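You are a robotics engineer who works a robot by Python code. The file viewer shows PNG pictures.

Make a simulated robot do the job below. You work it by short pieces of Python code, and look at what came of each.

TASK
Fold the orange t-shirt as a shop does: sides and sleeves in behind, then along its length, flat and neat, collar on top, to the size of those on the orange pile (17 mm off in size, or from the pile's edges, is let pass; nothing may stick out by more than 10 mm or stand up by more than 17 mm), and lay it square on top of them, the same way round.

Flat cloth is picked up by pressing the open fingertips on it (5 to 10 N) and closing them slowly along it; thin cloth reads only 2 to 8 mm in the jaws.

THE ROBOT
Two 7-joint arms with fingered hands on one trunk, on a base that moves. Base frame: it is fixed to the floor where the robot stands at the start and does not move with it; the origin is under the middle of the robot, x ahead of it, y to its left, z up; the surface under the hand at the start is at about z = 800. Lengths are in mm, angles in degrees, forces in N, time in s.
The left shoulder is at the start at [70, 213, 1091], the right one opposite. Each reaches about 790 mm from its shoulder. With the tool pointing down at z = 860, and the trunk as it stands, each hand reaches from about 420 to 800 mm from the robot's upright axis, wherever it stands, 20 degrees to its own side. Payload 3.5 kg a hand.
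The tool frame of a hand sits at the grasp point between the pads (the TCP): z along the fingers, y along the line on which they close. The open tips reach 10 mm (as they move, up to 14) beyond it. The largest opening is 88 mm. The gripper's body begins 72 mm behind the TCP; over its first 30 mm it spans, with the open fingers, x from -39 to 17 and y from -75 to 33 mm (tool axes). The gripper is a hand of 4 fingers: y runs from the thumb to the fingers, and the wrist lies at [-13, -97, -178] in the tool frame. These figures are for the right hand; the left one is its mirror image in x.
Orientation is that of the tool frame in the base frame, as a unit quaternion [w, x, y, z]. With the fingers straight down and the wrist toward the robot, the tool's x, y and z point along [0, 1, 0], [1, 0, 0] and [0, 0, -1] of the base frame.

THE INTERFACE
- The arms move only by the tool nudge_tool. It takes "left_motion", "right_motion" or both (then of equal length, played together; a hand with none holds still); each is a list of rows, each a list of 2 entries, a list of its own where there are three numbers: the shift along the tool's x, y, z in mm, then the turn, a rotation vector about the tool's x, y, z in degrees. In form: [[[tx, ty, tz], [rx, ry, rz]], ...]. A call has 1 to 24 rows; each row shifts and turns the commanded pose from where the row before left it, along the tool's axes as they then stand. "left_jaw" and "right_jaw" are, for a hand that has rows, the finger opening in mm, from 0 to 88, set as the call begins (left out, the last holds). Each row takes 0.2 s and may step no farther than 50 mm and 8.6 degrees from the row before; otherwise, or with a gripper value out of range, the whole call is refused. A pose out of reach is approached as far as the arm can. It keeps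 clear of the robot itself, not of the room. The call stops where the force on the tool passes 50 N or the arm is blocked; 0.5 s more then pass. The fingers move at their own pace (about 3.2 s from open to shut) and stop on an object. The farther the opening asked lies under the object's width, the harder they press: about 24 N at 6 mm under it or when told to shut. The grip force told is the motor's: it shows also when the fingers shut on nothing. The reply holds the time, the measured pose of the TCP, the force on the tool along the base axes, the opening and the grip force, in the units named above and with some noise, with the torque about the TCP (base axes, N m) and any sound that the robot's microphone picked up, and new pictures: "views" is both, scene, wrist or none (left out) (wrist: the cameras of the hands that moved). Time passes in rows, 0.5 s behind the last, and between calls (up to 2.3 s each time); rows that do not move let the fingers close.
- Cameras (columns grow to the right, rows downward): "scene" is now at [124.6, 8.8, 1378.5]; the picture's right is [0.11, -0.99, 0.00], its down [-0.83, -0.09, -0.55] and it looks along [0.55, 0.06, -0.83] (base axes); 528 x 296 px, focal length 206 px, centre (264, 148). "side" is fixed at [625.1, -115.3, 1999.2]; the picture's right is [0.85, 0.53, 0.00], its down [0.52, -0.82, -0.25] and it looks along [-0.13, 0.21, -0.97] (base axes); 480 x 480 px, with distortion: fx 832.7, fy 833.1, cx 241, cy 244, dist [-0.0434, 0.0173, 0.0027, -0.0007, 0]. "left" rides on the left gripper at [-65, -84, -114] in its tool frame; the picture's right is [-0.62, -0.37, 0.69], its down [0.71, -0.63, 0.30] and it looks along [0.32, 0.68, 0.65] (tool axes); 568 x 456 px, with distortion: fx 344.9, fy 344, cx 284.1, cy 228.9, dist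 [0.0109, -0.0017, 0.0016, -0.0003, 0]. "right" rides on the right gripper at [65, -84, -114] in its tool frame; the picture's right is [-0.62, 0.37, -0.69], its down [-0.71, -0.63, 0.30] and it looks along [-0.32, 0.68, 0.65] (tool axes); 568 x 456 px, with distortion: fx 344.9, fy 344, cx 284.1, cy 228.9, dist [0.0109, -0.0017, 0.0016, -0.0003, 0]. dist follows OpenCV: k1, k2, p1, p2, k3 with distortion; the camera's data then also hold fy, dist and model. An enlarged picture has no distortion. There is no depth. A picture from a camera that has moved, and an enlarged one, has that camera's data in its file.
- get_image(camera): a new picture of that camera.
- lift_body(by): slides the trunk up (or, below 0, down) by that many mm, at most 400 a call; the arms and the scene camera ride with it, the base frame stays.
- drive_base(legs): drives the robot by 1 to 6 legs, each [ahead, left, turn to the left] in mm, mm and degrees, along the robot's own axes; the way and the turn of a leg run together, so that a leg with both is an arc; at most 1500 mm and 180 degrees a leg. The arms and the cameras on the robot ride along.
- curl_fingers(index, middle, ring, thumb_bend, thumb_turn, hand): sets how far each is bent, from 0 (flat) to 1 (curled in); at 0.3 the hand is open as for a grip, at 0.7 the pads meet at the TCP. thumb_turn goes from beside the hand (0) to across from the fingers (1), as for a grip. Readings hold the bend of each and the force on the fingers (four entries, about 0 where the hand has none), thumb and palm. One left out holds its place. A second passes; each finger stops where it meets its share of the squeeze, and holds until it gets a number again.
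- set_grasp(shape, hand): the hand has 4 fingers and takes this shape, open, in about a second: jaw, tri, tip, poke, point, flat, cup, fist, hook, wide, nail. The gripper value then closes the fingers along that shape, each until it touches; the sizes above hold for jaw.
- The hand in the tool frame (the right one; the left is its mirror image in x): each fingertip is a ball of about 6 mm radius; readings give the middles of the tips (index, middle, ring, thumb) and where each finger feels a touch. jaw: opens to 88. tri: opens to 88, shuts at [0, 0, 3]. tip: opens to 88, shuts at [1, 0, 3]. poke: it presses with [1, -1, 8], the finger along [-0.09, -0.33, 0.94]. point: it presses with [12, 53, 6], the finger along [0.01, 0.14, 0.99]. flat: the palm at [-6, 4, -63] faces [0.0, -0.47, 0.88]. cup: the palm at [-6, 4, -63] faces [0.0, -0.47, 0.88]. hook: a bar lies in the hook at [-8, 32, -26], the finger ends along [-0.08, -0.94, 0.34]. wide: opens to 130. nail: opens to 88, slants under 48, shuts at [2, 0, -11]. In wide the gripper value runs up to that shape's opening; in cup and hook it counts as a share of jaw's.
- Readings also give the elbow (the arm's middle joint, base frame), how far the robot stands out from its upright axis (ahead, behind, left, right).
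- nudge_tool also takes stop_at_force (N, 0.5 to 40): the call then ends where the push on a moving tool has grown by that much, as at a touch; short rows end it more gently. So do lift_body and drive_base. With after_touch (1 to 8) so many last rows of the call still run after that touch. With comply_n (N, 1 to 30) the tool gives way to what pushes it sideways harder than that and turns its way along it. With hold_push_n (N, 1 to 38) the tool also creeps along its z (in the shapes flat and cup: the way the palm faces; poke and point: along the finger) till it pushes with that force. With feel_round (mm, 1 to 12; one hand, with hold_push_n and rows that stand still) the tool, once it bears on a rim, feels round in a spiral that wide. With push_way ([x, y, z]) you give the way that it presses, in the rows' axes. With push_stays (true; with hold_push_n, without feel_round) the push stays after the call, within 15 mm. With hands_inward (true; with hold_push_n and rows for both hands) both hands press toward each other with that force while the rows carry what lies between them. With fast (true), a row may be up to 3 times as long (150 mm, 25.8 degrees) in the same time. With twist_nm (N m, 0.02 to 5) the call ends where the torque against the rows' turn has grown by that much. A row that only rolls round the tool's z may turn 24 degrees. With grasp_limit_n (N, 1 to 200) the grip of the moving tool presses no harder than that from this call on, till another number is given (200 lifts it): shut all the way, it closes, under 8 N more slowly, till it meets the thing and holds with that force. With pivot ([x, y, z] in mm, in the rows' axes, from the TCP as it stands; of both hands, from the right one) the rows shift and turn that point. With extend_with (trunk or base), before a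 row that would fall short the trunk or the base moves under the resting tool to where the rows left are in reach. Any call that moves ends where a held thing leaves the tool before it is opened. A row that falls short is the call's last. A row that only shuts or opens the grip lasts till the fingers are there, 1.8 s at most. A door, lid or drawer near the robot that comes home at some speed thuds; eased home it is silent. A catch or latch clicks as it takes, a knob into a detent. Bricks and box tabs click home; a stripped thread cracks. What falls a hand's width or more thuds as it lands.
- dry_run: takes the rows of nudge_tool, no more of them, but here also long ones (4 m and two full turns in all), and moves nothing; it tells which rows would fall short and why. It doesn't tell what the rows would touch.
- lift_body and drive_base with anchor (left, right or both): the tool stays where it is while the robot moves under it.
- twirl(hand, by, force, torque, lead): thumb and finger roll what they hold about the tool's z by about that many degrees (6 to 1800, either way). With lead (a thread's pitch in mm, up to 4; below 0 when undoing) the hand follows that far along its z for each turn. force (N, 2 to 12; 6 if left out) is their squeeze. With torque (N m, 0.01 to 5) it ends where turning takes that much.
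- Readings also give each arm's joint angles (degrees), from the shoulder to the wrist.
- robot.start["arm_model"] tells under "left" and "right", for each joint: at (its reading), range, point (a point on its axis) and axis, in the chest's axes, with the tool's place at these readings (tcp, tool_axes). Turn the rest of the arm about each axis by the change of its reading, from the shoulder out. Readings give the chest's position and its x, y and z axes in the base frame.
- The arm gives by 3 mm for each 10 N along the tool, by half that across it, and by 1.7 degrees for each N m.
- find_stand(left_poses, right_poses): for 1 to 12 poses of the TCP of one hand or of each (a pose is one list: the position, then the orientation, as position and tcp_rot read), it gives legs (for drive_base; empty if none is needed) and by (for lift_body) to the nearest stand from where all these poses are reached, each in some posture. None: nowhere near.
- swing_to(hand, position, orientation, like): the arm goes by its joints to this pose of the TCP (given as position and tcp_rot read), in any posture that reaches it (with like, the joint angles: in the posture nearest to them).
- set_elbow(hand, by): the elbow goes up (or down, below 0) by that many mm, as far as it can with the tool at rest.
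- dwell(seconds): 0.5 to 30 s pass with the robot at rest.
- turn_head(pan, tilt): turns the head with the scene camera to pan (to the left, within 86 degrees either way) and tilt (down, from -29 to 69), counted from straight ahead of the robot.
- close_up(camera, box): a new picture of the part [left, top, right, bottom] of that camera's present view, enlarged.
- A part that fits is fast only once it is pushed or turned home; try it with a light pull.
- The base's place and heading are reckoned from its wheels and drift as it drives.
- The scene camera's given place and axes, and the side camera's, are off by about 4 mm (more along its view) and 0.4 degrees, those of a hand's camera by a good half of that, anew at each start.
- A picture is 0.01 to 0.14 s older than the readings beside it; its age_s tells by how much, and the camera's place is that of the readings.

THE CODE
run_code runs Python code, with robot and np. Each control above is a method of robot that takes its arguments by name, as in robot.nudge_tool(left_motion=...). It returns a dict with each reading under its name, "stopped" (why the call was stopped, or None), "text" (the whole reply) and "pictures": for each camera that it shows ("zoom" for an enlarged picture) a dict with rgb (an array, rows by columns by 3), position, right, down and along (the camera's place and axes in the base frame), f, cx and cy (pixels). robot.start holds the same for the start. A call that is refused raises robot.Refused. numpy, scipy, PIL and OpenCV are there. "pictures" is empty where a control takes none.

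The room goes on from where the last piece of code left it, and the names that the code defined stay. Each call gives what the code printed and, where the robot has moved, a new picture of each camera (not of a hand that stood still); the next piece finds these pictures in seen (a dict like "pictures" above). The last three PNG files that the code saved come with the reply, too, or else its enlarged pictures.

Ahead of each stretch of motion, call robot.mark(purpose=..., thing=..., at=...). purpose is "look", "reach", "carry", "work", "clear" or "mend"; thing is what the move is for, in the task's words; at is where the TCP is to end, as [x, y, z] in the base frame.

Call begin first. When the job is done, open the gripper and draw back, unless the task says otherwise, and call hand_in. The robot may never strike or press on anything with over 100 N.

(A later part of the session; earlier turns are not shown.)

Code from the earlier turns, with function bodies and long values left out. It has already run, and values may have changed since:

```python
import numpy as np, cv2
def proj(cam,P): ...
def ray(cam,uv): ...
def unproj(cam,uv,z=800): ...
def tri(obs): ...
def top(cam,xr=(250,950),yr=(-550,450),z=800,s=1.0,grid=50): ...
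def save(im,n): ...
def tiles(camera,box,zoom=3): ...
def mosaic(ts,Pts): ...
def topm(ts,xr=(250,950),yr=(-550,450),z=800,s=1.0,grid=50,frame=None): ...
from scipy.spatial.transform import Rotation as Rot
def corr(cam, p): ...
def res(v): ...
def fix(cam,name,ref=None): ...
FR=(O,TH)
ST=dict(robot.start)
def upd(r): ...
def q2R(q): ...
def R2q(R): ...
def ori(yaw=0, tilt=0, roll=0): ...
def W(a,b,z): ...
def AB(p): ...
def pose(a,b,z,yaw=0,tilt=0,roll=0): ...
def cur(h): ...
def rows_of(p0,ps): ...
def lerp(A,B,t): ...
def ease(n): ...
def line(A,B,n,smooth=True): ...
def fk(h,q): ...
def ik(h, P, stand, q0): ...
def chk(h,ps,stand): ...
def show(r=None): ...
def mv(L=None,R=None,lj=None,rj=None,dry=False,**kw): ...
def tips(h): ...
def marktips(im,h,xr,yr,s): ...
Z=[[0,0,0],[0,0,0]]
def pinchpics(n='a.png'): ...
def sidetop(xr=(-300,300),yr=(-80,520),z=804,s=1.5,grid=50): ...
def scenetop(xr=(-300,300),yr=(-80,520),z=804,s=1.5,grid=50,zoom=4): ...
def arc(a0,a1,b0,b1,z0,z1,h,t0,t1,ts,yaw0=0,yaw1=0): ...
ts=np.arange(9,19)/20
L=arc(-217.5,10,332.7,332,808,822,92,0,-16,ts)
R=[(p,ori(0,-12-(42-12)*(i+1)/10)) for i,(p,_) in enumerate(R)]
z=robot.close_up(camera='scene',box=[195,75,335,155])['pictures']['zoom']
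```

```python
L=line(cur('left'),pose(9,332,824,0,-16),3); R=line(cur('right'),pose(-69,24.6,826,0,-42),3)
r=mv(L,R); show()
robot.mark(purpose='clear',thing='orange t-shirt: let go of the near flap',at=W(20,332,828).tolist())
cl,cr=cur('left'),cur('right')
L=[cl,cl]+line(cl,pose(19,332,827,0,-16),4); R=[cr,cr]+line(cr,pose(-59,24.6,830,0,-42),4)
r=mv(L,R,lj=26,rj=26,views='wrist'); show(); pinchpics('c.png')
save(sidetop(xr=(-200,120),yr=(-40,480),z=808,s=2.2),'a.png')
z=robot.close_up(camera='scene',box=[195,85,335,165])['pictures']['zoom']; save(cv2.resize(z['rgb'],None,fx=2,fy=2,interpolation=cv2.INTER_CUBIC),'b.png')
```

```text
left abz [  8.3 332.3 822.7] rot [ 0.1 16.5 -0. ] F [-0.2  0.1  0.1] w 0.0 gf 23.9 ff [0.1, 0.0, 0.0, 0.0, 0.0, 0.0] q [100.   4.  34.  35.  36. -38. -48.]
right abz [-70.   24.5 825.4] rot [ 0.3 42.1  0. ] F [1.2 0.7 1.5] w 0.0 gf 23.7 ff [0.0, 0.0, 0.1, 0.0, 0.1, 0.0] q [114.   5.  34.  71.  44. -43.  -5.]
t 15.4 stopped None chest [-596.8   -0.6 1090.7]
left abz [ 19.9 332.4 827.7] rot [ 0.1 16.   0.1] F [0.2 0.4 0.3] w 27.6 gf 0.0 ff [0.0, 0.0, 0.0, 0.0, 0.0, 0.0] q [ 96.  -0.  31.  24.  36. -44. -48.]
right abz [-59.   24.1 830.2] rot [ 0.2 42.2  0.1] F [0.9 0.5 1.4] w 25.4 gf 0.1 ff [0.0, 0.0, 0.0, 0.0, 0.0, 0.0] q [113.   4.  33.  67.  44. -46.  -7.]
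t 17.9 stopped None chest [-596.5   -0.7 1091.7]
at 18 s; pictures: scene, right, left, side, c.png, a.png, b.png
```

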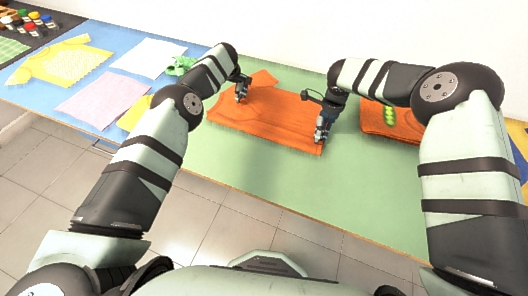

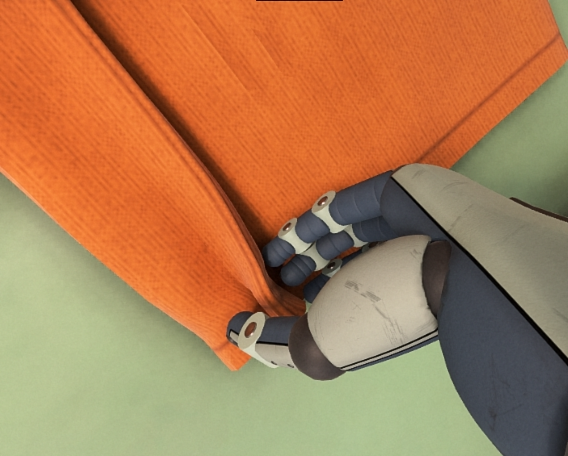

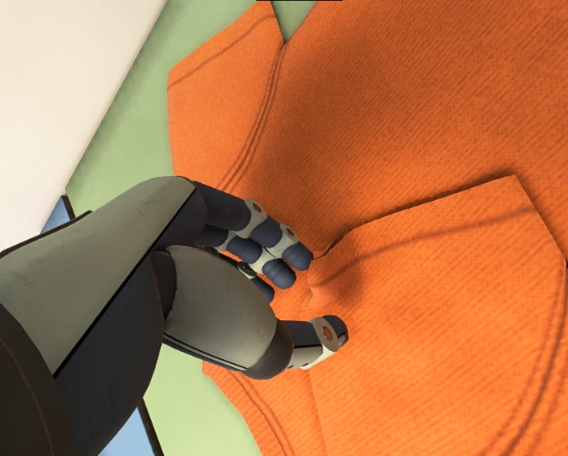

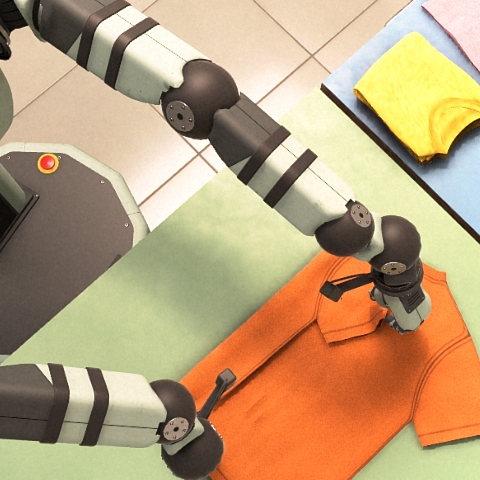

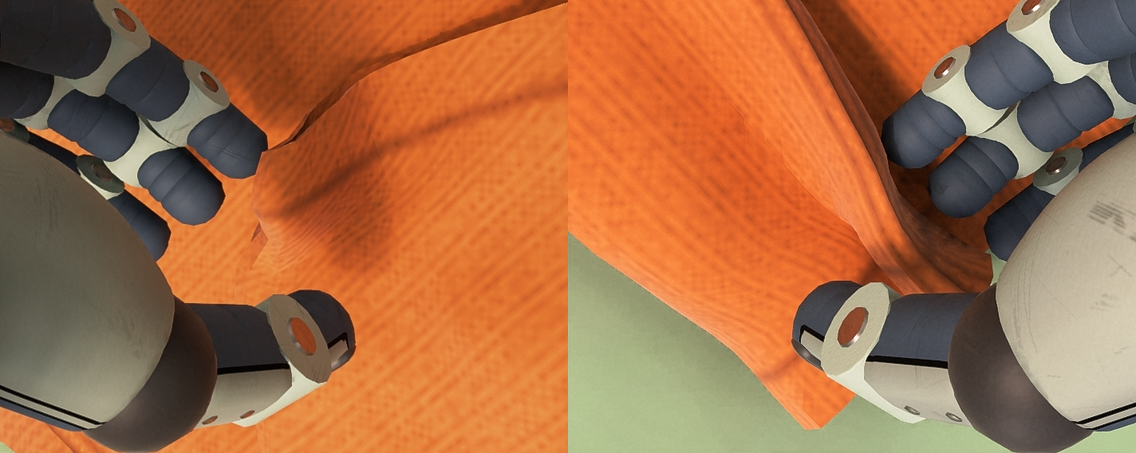

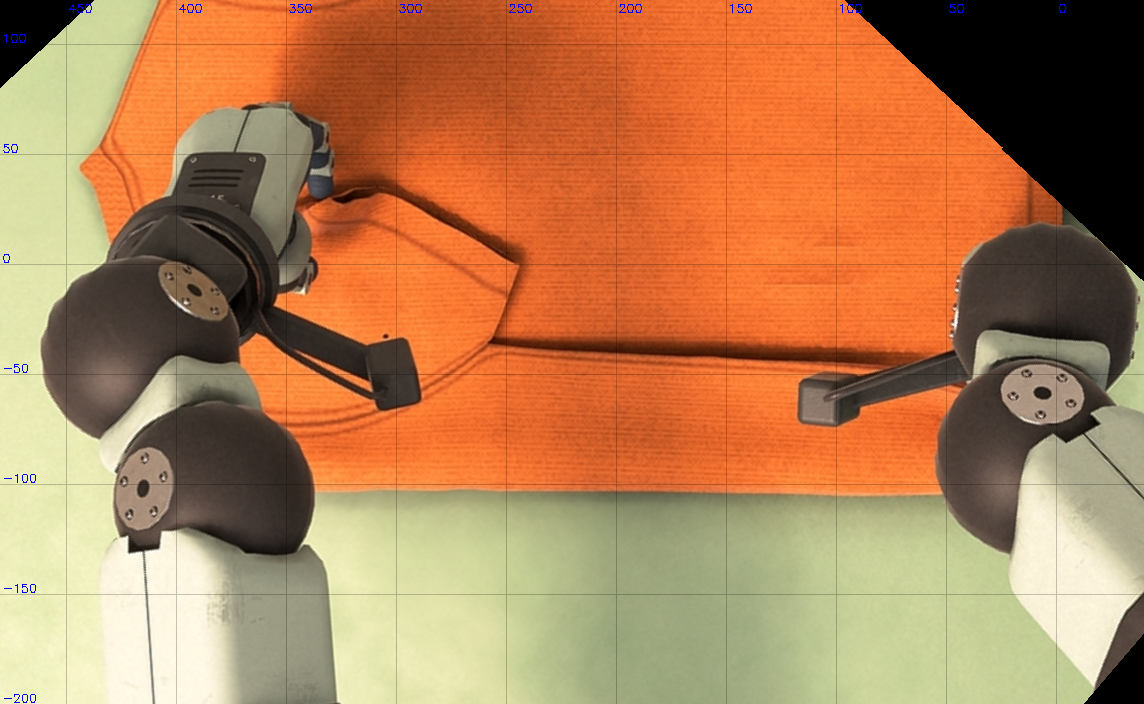

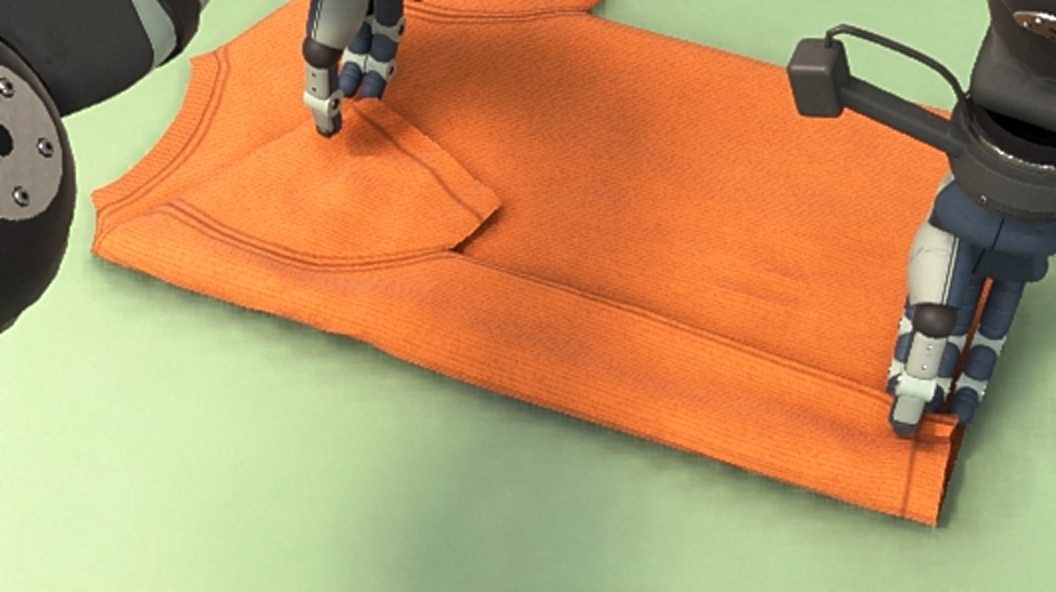

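```python
robot.mark(purpose='clear',thing='orange t-shirt: near flap',at=W(60,332,920).tolist())
def spline(keys,n,smooth=True):
    # smooth path through key poses, spaced by distance
    from scipy.interpolate import PchipInterpolator
    P=np.array([k[0] for k in keys]); R0=keys[0][1]
    rv=[np.zeros(3)]
    for k in keys[1:]: rv.append(Rot.from_matrix(R0.T@k[1]).as_rotvec())
    rv=np.array(rv)
    d=np.linalg.norm(np.diff(P,axis=0),axis=1)+np.degrees(np.linalg.norm(np.diff(rv,axis=0),axis=1))*2+1e-3
    s=np.concatenate([[0],np.cumsum(d)]); s/=s[-1]
    fp=PchipInterpolator(s,P); fr=PchipInterpolator(s,rv)
    return [(fp(t),R0@Rot.from_rotvec(fr(t)).as_matrix()) for t in (ease(n) if smooth else np.arange(1,n+1)/n)]
L=spline([cur('left'),pose(45,332,834,0,-7),pose(62,332,865,0,0),pose(62,332,910,0,0)],10)
R=spline([cur('right'),pose(-30,24,834,0,-36),pose(-12,24,865,0,-20),pose(-5,24,910,0,0)],10)
print(mv(L,R,dry=True)['text'])
r=mv(L,R,lj=32,rj=32,views='wrist'); show()
save(sidetop(xr=(-150,280),yr=(-40,480),z=806,s=2),'a.png'); save(scenetop(xr=(-150,280),yr=(-40,480),z=806,s=2),'b.png')
```

```text
every row is in reach
left fingertips at the last pose, as now bent (base frame): [[743.0, 143.0, 907.0], [747.0, 156.0, 907.0], [750.0, 170.0, 910.0], [707.0, 158.0, 908.0]]
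right fingertips at the last pose, as now bent (base frame): [[603.0, -128.0, 907.0], [600.0, -141.0, 907.0], [596.0, -156.0, 909.0], [564.0, -123.0, 907.0]]
left abz [ 60.8 332.7 910.3] rot [-0.2 -0.3 -0.1] F [-0.  -0.2 -0.1] w 32.5 gf 0.1 ff [0.1, 0.1, 0.0, 0.0, 0.0, 0.1] q [108.   9.  44.  42.  33. -24. -50.]
right abz [ -4.4  24.8 909.7] rot [-0.2 -0.1  0.1] F [ 0.1 -0.1 -0.1] w 30.9 gf 0.0 ff [0.1, 0.0, 0.0, 0.0, 0.0, 0.0] q [132.   8.  37.  97.  46.   1.   8.]
t 20.5 stopped None chest [-596.9   -0.6 1090.3]
at 21 s; pictures: scene, right, left, side, a.png, b.png
```

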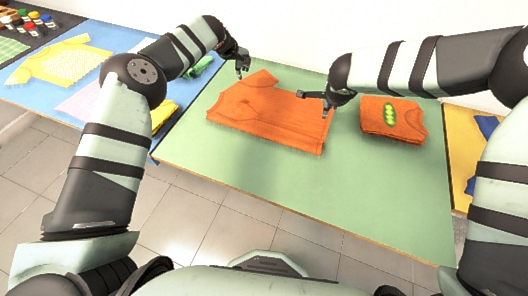

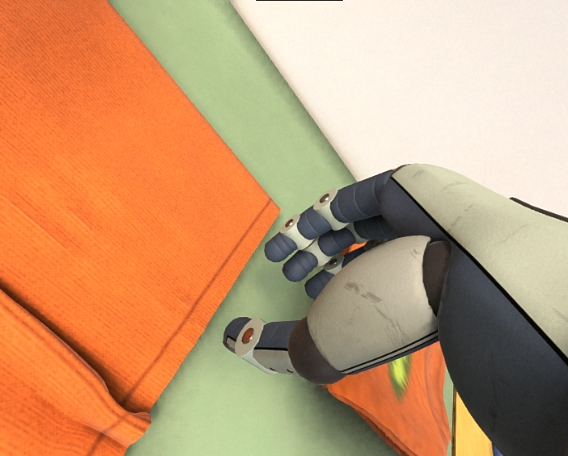

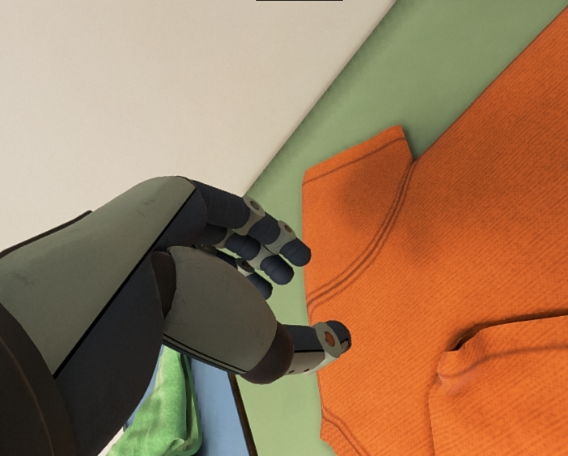

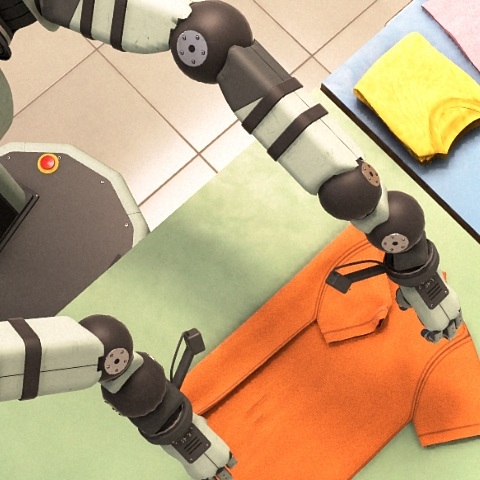

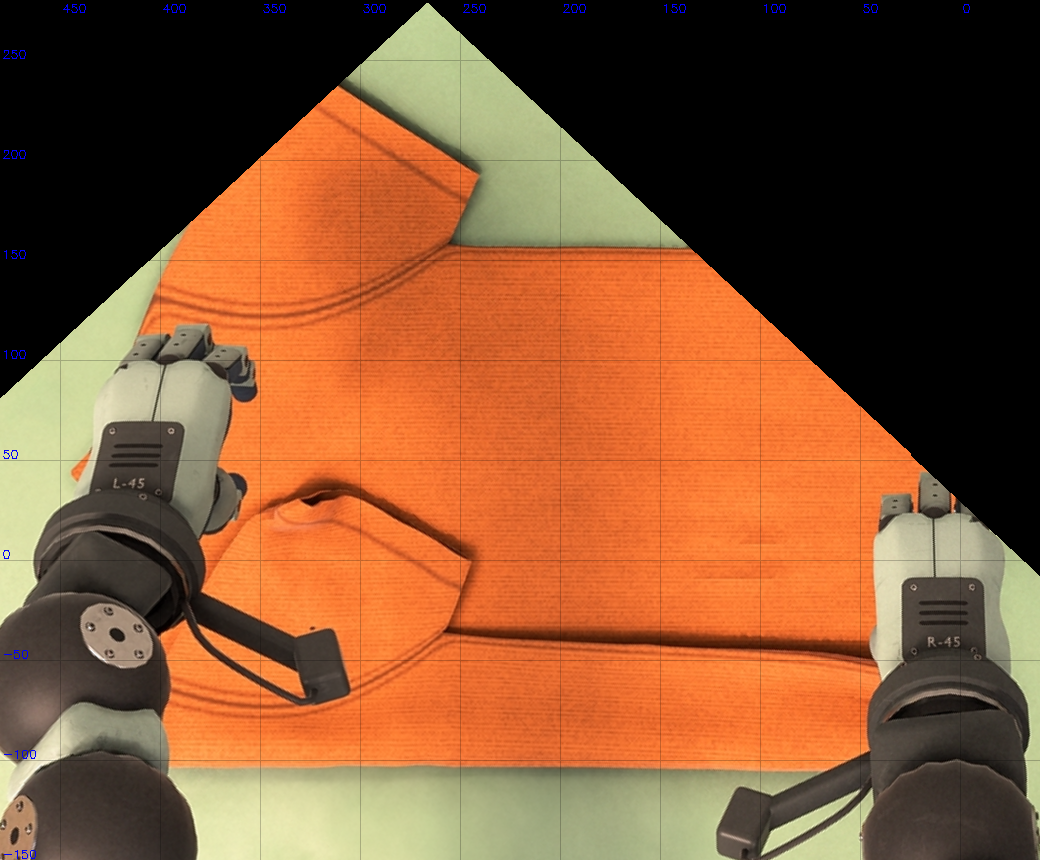

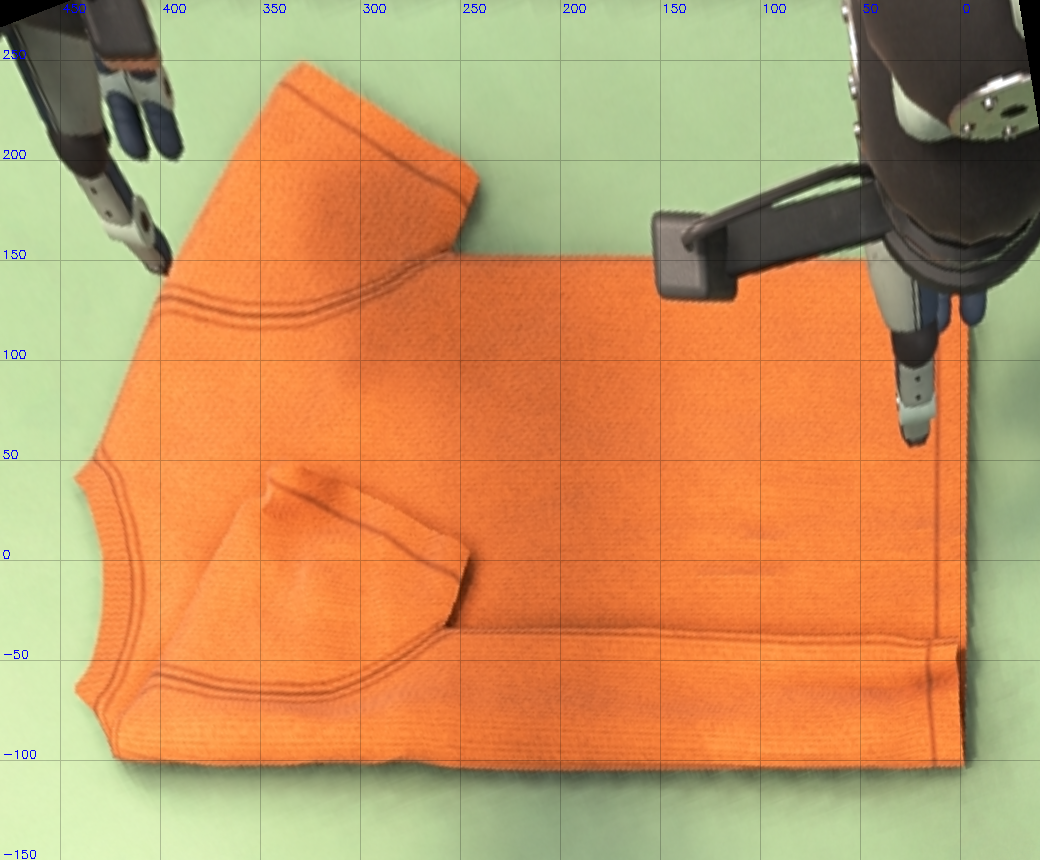

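```python
a=robot.close_up(camera='left',box=[400,290,540,420])['pictures']['zoom']
b=robot.close_up(camera='right',box=[20,340,170,456])['pictures']['zoom']
save(np.hstack([a['rgb'],b['rgb']]),'a.png')
c=robot.close_up(camera='side',box=[330,280,420,370])['pictures']['zoom']
d=robot.close_up(camera='scene',box=[215,85,285,125])['pictures']['zoom']
e=robot.close_up(camera='scene',box=[280,120,350,160])['pictures']['zoom']
save(c['rgb'],'b.png'); save(cv2.resize(np.vstack([d['rgb'],e['rgb']]),None,fx=1.6,fy=1.6,interpolation=cv2.INTER_CUBIC),'c.png')
```

```text
at 21 s; pictures: a.png, b.png, c.png
```

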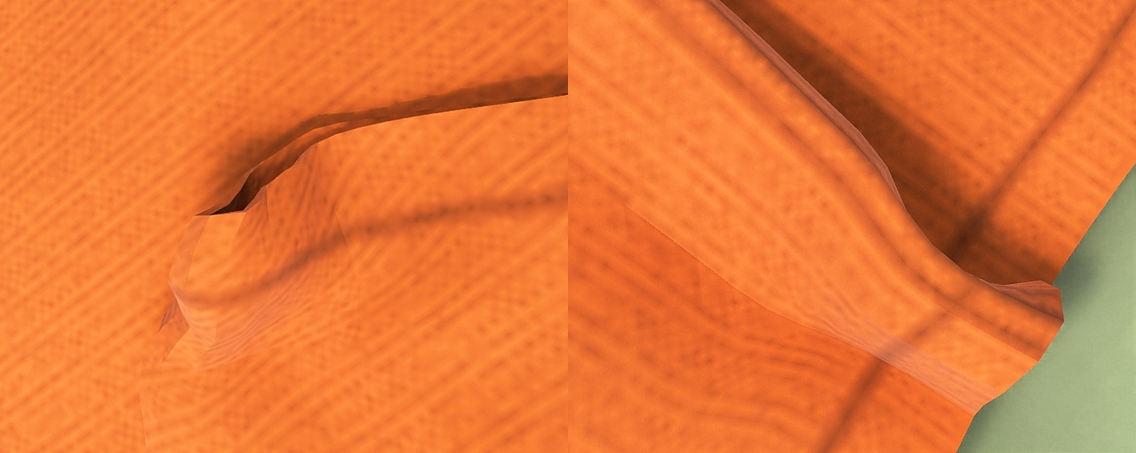

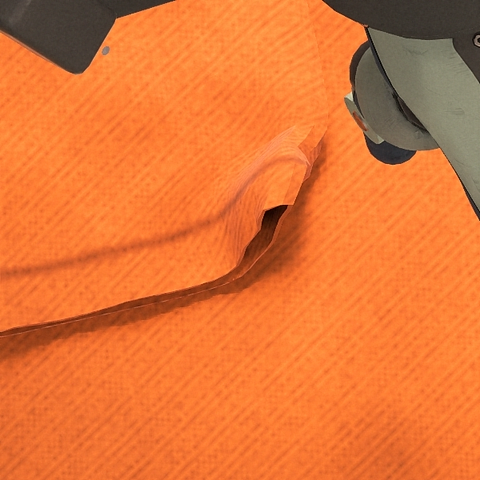

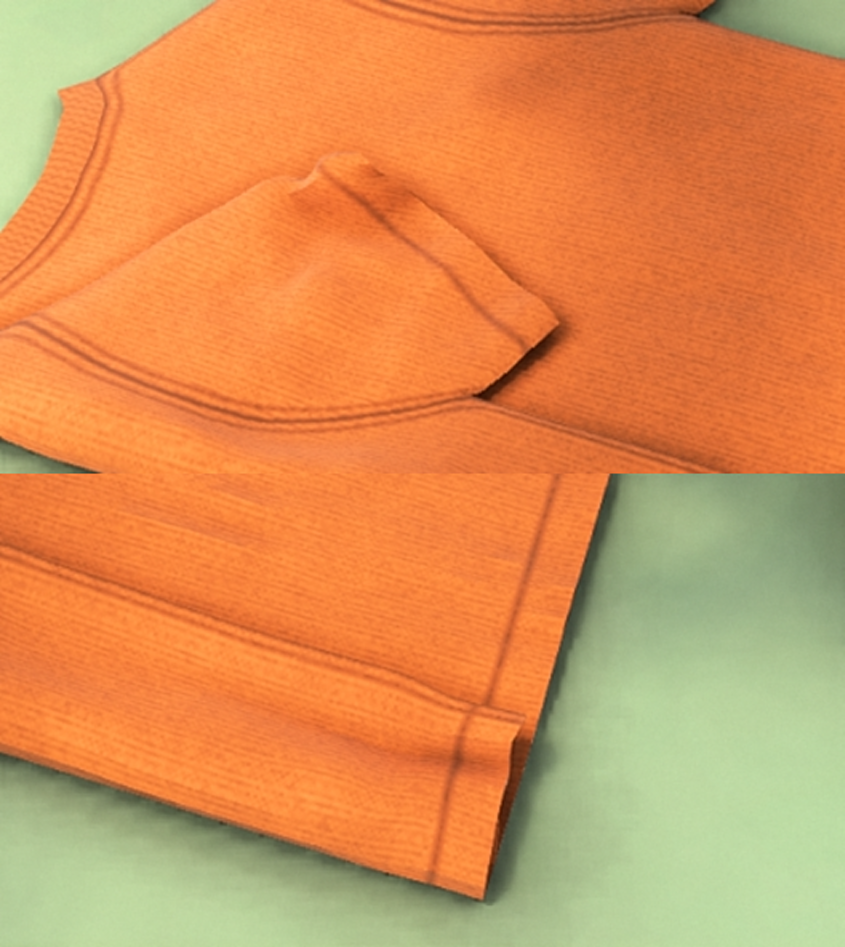

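```python
p,e_=tri([(fix(a,'left'),(245,211)),(fix(c,'side'),(292,204))]); print(AB(p),e_)
p,e_=tri([(fix(b,'right'),(971-568,284)),(fix(e,'scene'),(470/1.6,(712-474)/1.6))]); print(AB(p),e_)
p,e_=tri([(fix(b,'right'),(885-568,355)),(fix(e,'scene'),(460/1.6,(760-474)/1.6))]); print(AB(p),e_)
sd=fix(seen['side'],'side'); 
# armpit of near flap and lower sleeve tip from the two top views
for sa,sc in [((-35.5,258),(-33.5,257.5)),((0,244.5),(3,244.5))]:
    s1=fix(seen['scene'],'scene')
    p,e_=tri([(sd,proj(sd,W(*sa,806))),(s1,proj(s1,W(*sc,806)))]); print(AB(p),e_)
farL=[pose(222,325,810),pose(80,325,920,0,10),pose(-35,325,825,0,20),pose(-70,325,840,0,15)]
farR=[pose(130,22,810),pose(60,22,828,0,30),pose(10,22,840,0,25)]
lenL=[pose(-75,400,812,-70),pose(-75,220,980,-70,-15),pose(-75,40,830,-70,-30)]
lenR=[pose(55,400,812,70),pose(55,220,980,70,10),pose(55,40,830,70,20)]
for st in [(-500,150,0,1091),(-500,60,0,1091),(-500,60,10,1091),(-490,100,0,1130),(-500,200,0,1091),(-480,40,14.9,1091),(-500,100,14.9,1091)]:
    print(st,chk('left',farL,st),chk('right',farR,st),chk('left',lenL,st),chk('right',lenR,st))
```

```text
[ 31.05 323.3  819.51] [array([-23.6,  15.3]), array([-11.9,  11.2])]
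[-56.64  15.46 824.85] [array([-7.8, -0.1]), array([ 2.1, -0.6])]
[-66.08  14.66 813.96] [array([0.6, 0. ]), array([-0.2,  0.1])]
[-35.28 257.15 808.17] [array([-0.2,  0.3]), array([-0.1, -0. ])]
[  0.14 243.64 809.28] [array([-0.1,  0.2]), array([-0.1, -0. ])]
(-500, 150, 0, 1091) ['0/el36', '0/el107', '0/el134', '4/el140'] ['0/el80', '0/el114', '0/el125'] ['0/el112', '0/el111', '0/el71'] ['31/el40', '0/el74', '0/el85']
(-500, 60, 0, 1091) ['0/el35', '0/el106', '0/el133', '0/el140'] ['0/el71', '0/el104', '0/el115'] ['0/el101', '0/el115', '0/el93'] ['82/el45', '0/el56', '0/el84']
(-500, 60, 10, 1091) ['12/el11', '0/el98', '0/el126', '0/el133'] ['0/el85', '0/el113', '0/el124'] ['0/el94', '0/el105', '0/el81'] ['43/el34', '0/el74', '0/el96']
(-490, 100, 0, 1130) ['0/el39', '0/el110', '0/el132', '0/el139'] ['0/el76', '0/el106', '0/el116'] ['0/el106', '0/el118', '0/el86'] ['58/el41', '0/el70', '0/el84']
(-500, 200, 0, 1091) ['0/el30', '0/el105', '0/el131', '0/el139'] ['0/el82', '0/el117', '0/el128'] ['0/el115', '0/el107', '19/el59'] ['6/el39', '0/el83', '0/el84']
(-480, 40, 14.9, 1091) ['12/el11', '77/el6', '161/el6', '175/el6'] ['0/el94', '0/el118', '0/el130'] ['0/el92', '0/el105', '0/el83'] ['29/el34', '0/el85', '0/el106']
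(-500, 100, 14.9, 1091) ['24/el11', '71/el6', '162/el6', '172/el6'] ['0/el94', '0/el121', '0/el133'] ['0/el95', '0/el99', '20/el65'] ['2/el32', '0/el92', '0/el102']
at 21 s; pictures: none, as the robot has not moved
```

```python
robot.mark(purpose='reach',thing='orange t-shirt: far sleeve and far hem corner',at=W(222,325,810).tolist())
r=upd(robot.drive_base(legs=[[119,160,-14]])); show(); print(ST['robot x, y, heading'],AB([*ST['robot x, y, heading'][:2],0])); print(r['text'][-400:])
```

```text
left abz [219.6 333.6 910.4] rot [ -0.2  -0.3 -14.4] F [-0.3  0.2 -0.3] w 32.5 gf 0.1 ff [0.0, 0.0, 0.0, 0.0, 0.1, 0.0] q [108.   9.  44.  42.  33. -24. -50.]
right abz [ 79.5  52.2 909.7] rot [ -0.2  -0.1 -14.4] F [-0.2 -0.1 -0.1] w 30.9 gf 0.1 ff [0.0, 0.0, 0.0, 0.1, 0.0, 0.0] q [132.   8.  37.  97.  46.   1.   8.]
t 22.8 stopped None chest [-500.3  175.4 1090.2]
[134.1, 143.0, -14.4] [-508.49  170.69    0.  ]
.7], [0.0, -22.3, 1.5]]
right_joint angles: [131.5, 7.7, 36.7, 96.8, 46.2, 0.9, 8.2]
right_elbow: [377.1, -157.8, 1268.1]
trunk travel left (down, up): [-654.0, 186.0]
robot x, y, heading: [134.1, 143.0, -14.4]
stands out: [780.0, 260.0, 320.0, 300.0]
chest position: [143.2, 145.5, 1090.2]
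chest axes: [[0.9682, -0.25, -0.004], [0.25, 0.9682, 0.0], [0.0039, -0.001, 1.0]]
head pan, tilt: [6.4, 56.4]
at 23 s; pictures: scene, right, left, side
```

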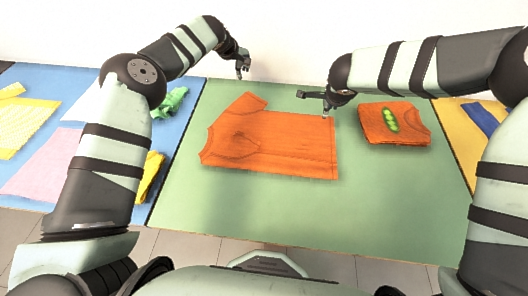

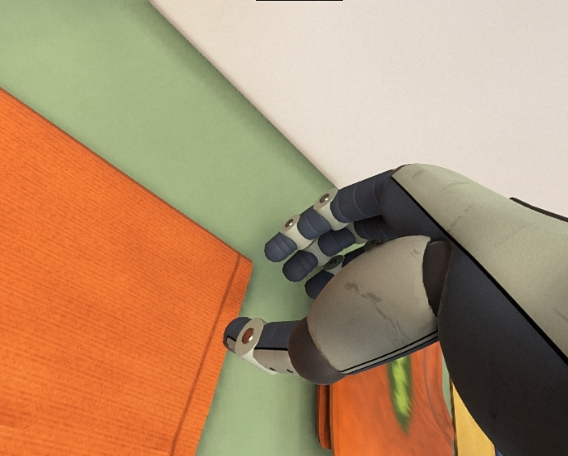

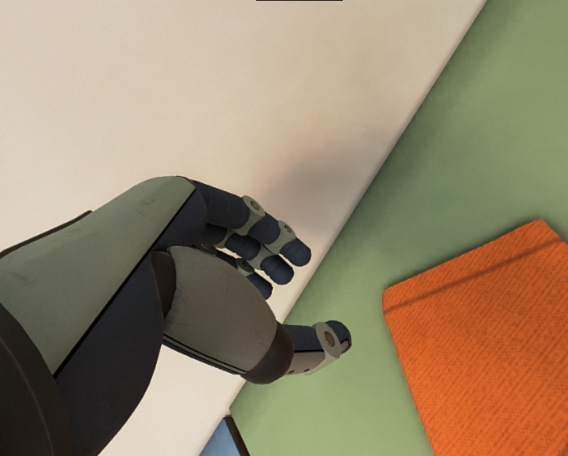

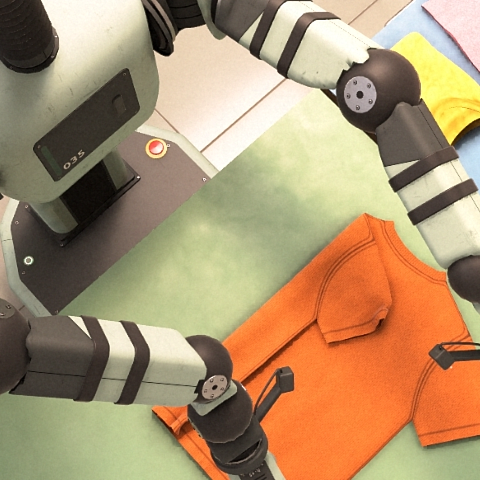

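```python
save(scenetop(xr=(-150,320),yr=(-60,500),z=805,s=2),'a.png')
S1=[fix(c,'scene') for c in tiles('scene',[345,92,440,155],6)]
ims=[]
for h,xr,yr in(('left',(150,290),(230,370)),('right',(60,200),(-40,100))):
    ims.append(np.hstack([marktips(topm(c,xr=xr,yr=yr,z=804,s=3,grid=20,frame=FR),h,xr,yr,3) for c in (seen[h],fix(seen[h],h))]))
save(np.vstack(ims),'b.png')
save(topm(S1,xr=(0,280),yr=(-350,-50),z=828,s=3,grid=20,frame=FR),'c.png')
RP1=seen['right']; SC1=seen['scene']
```

```text
at 23 s; pictures: a.png, b.png, c.png
```

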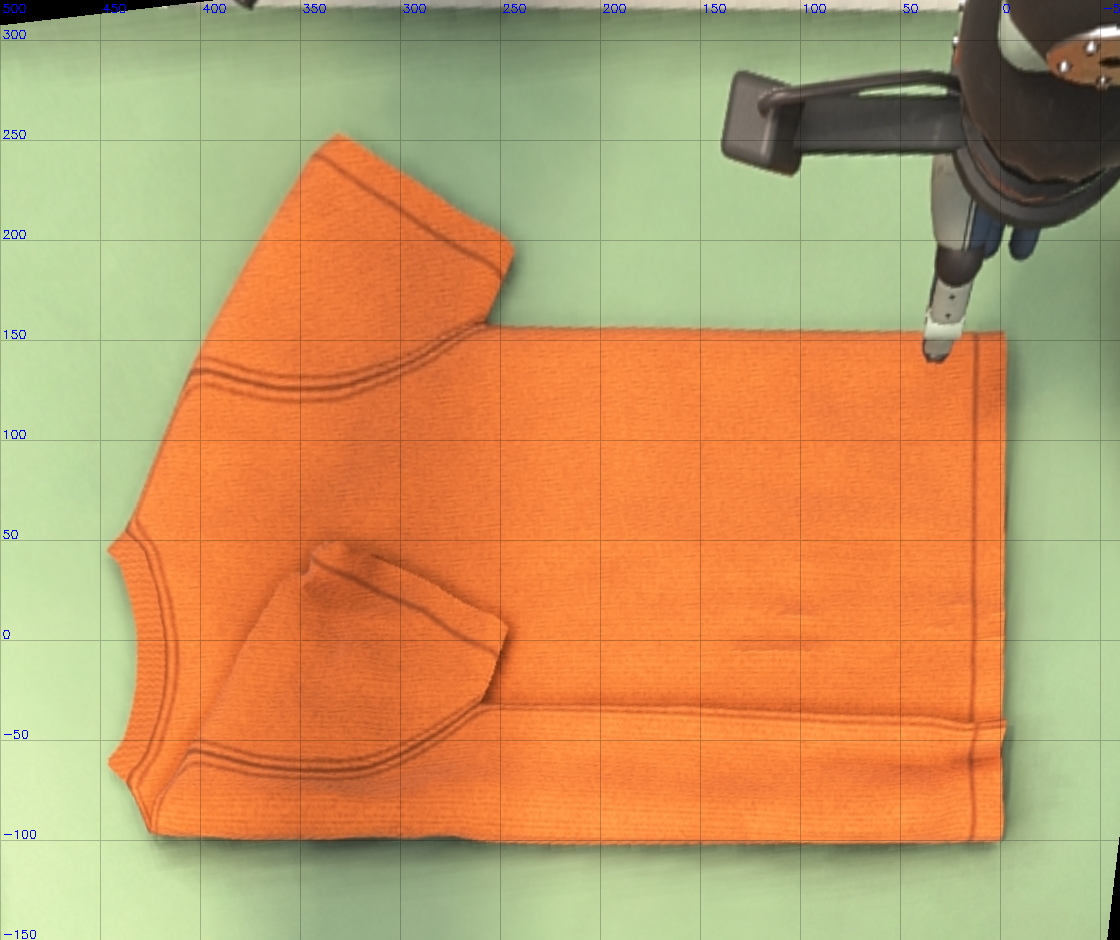

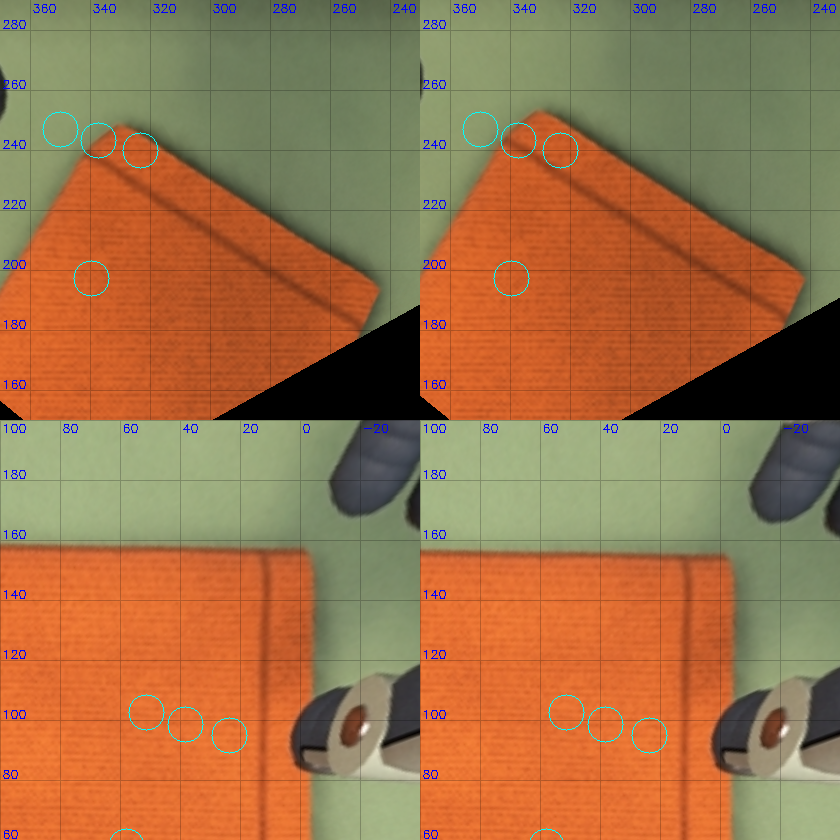

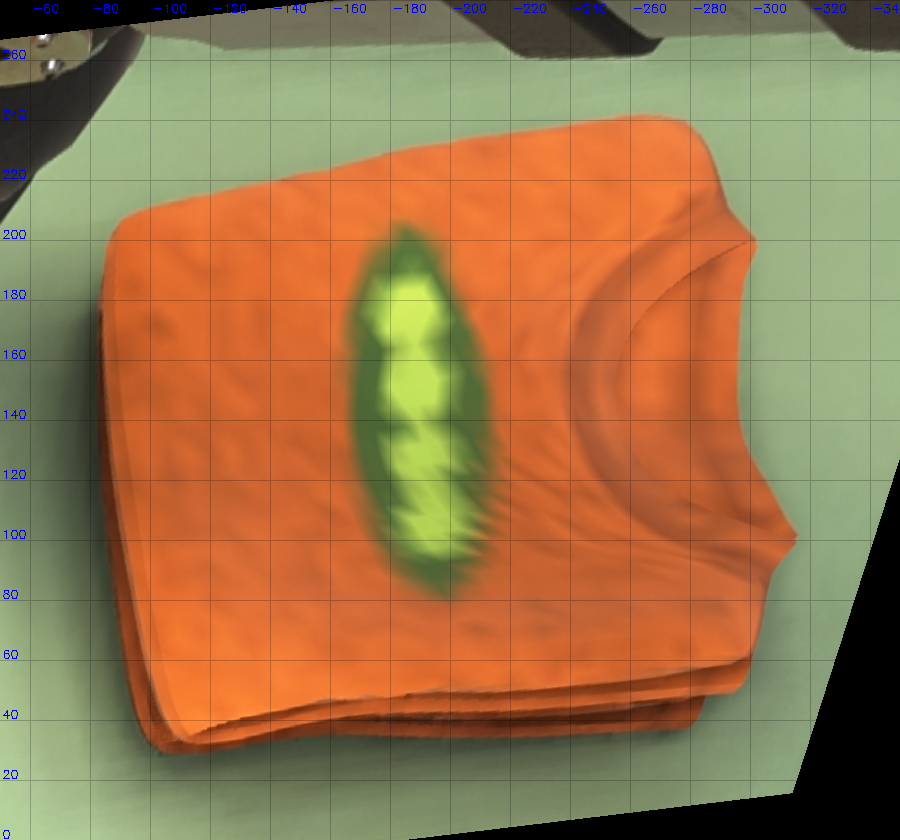

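```python
gL=pose(222.5,326,817); gR=pose(132,22,817)
L=spline([cur('left'),pose(222.5,327,845),gL],8); R=spline([cur('right'),pose(130,23,845),gR],8)
tsd=np.arange(1,9)/8
d=mv(L+arc(210,-35,326,326,808,826,95,0,20,tsd)+[pose(-75,326,845,0,15)],R+arc(120,50,22,22,810,826,26,0,30,tsd)+[pose(10,22,845,0,20)],dry=True); print(d['text'])
if 'fall short' not in d['text']:
    r=mv(L,R,lj=26,rj=26); show()
    r=upd(robot.nudge_tool(left_motion=[Z]*5,right_motion=[Z]*5,hold_push_n=7,views='wrist')); show(); pinchpics()
    print(AB(tips('left')),AB(tips('right')))
```

```text
every row is in reach
left fingertips at the last pose, as now bent (base frame): [[614.0, 171.0, 848.0], [617.0, 184.0, 848.0], [620.0, 198.0, 850.0], [573.0, 187.0, 837.0]]
right fingertips at the last pose, as now bent (base frame): [[620.0, -135.0, 850.0], [616.0, -148.0, 850.0], [611.0, -163.0, 852.0], [578.0, -129.0, 836.0]]
left abz [222.5 325.7 816.6] rot [ 0.2  0.  -0.2] F [-0.5  0.2  0.1] w 24.8 gf 0.2 ff [0.0, 0.1, 0.1, 0.1, 0.1, 0.1] q [ 96.   3.  43.  36.  35. -13. -37.]
right abz [131.7  21.9 816.7] rot [-0.1 -0.1 -0.1] F [ 0.1 -0.2 -0.1] w 26.9 gf 0.1 ff [0.1, 0.1, 0.1, 0.0, 0.0, 0.0] q [116.  12.  28.  83.  26.   5. -15.]
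t 24.9 stopped None chest [-500.   175.3 1090.1]
left abz [222.4 325.7 806.8] rot [ 0.2 -0.1 -0.2] F [-0.8 -0.3  6.3] w 25.1 gf 0.0 ff [0.0, 0.1, 0.0, 0.1, 0.0, 0.0] q [ 94.   2.  42.  33.  34. -14. -37.]
right abz [132.2  22.2 811.6] rot [ 0.1 -0.2 -0.1] F [ 0.5 -0.2  7.4] w 26.1 gf 0.1 ff [0.1, 0.0, 0.0, 0.1, 0.0, 0.1] q [115.  12.  28.  82.  25.   5. -15.]
t 26.4 stopped None chest [-502.   175.1 1090.4]
[[241.7  319.78 803.53]
 [241.56 334.98 804.38]
 [241.41 349.27 806.92]
 [203.62 325.32 803.75]] [[150.05  27.44 807.68]
 [151.43  13.14 808.06]
 [150.7   -2.27 811.13]
 [112.63  21.87 809.72]]
at 27 s; pictures: scene, right, left, side, a.png
```

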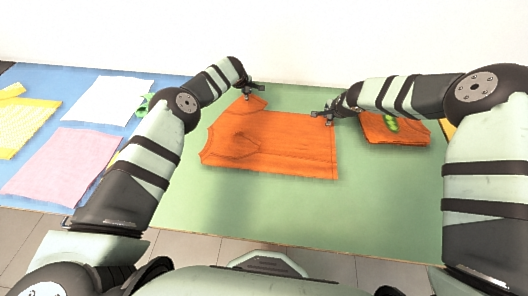

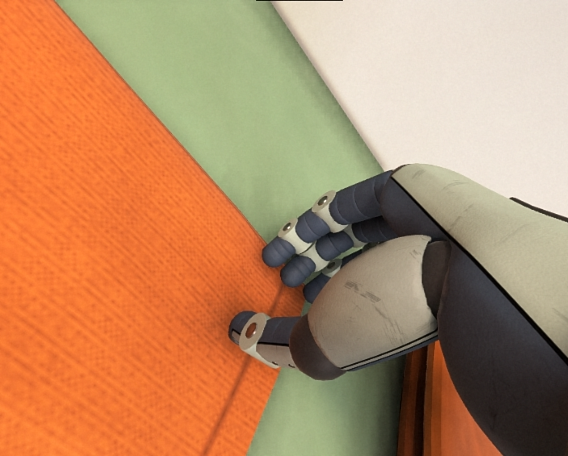

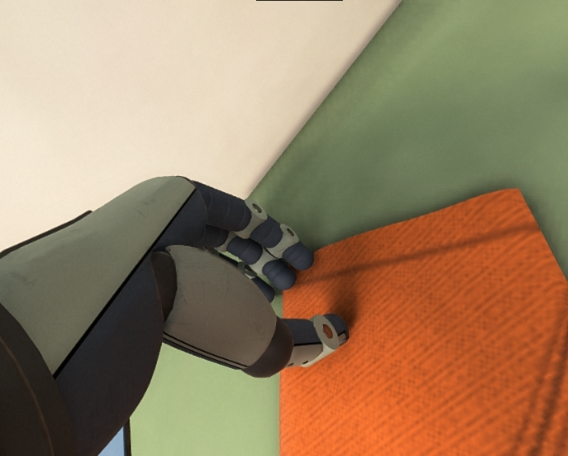

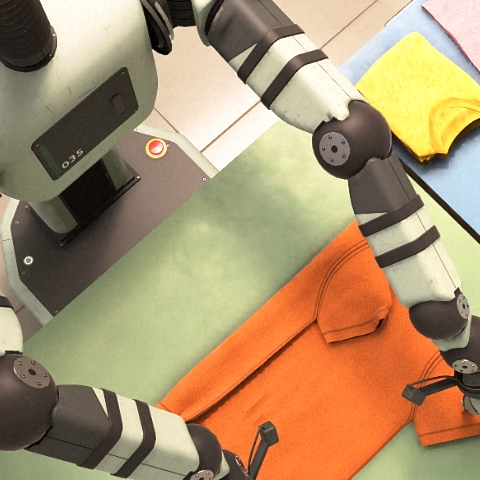

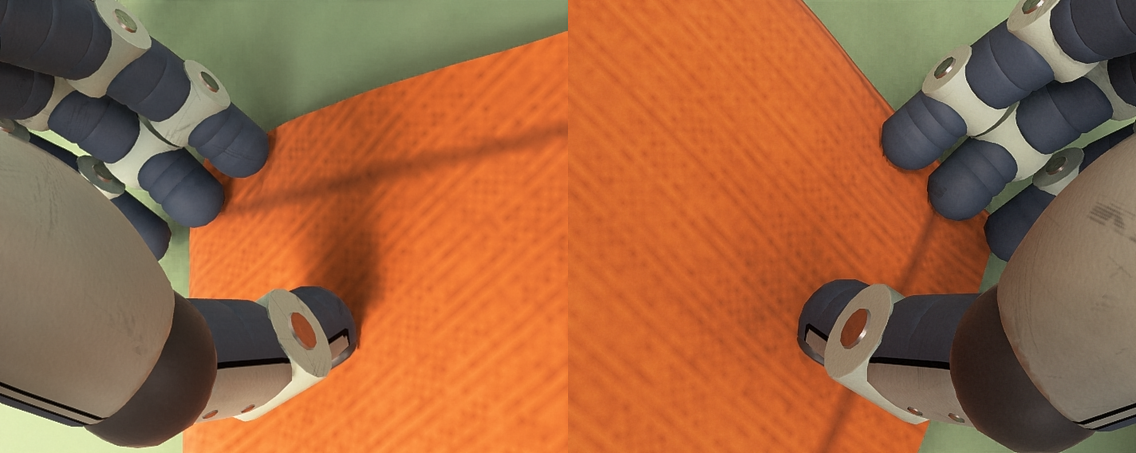

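```python
robot.mark(purpose='work',thing='orange t-shirt: fold the far side and sleeve in',at=W(-33,326,826).tolist())
rows=[[[0,-2.7,0],[0,0,0]]]*4+[Z]*4
r=upd(robot.nudge_tool(left_motion=rows,right_motion=rows,left_jaw=0,right_jaw=0,hold_push_n=7)); show()
print(AB(tips('left')),AB(tips('right')))
aL=AB(cur('left')[0]); aR=AB(cur('right')[0])
ts=np.arange(1,9)/20
L=arc(aL[0],-35,aL[1],326,807,826,95,0,22,ts); R=arc(aR[0],52,aR[1],22,811,826,26,0,33,ts)
r=mv(L,R,views='wrist'); show(); pinchpics('c.png')
save(sidetop(xr=(-150,280),yr=(-40,480),z=806,s=2),'a.png'); save(scenetop(xr=(-150,280),yr=(-40,480),z=805,s=2),'b.png')
```

```text
left abz [211.1 325.8 805.3] rot [ 0.2 -0.1 -0.2] F [ 0.2 -0.8  4.4] w 0.0 gf 23.4 ff [0.1, 0.1, 0.1, 0.0, 0.1, 0.0] q [ 97.   6.  44.  42.  34.  -9. -36.]
right abz [122.3  22.3 811.8] rot [ 0.1 -0.4 -0.2] F [-0.6  0.9  7.7] w 0.0 gf 23.6 ff [0.0, 0.1, 0.1, 0.0, 0.0, 0.0] q [116.  12.  28.  85.  26.   7. -14.]
t 28.6 stopped None chest [-501.9  175.2 1090.2]
[[208.7  320.26 802.58]
 [212.46 335.34 803.03]
 [209.9  349.05 804.47]
 [217.32 326.32 805.62]] [[125.53  27.29 806.83]
 [123.57  13.19 808.29]
 [119.59  -0.3  812.03]
 [115.2   22.43 808.45]]
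left abz [120.1 325.  902.1] rot [-0.3 -8.6  0.2] F [-0.5  0.3 -0.3] w 0.0 gf 3.3 ff [0.1, 0.0, 0.0, 0.0, 0.1, 0.0] q [120.  24.  49.  94.  43.  17. -22.]
right abz [ 95.   22.  837.9] rot [ -0.1 -12.8   0.2] F [-0.2  0.3 -0.6] w 0.0 gf 24.4 ff [0.1, 0.0, 0.1, 0.0, 0.1, 0.0] q [123.  16.  27. 104.  25.  30. -10.]
t 31.6 stopped None chest [-500.2  175.6 1090.9]
at 34 s; pictures: scene, right, left, side, c.png, a.png, b.png
```

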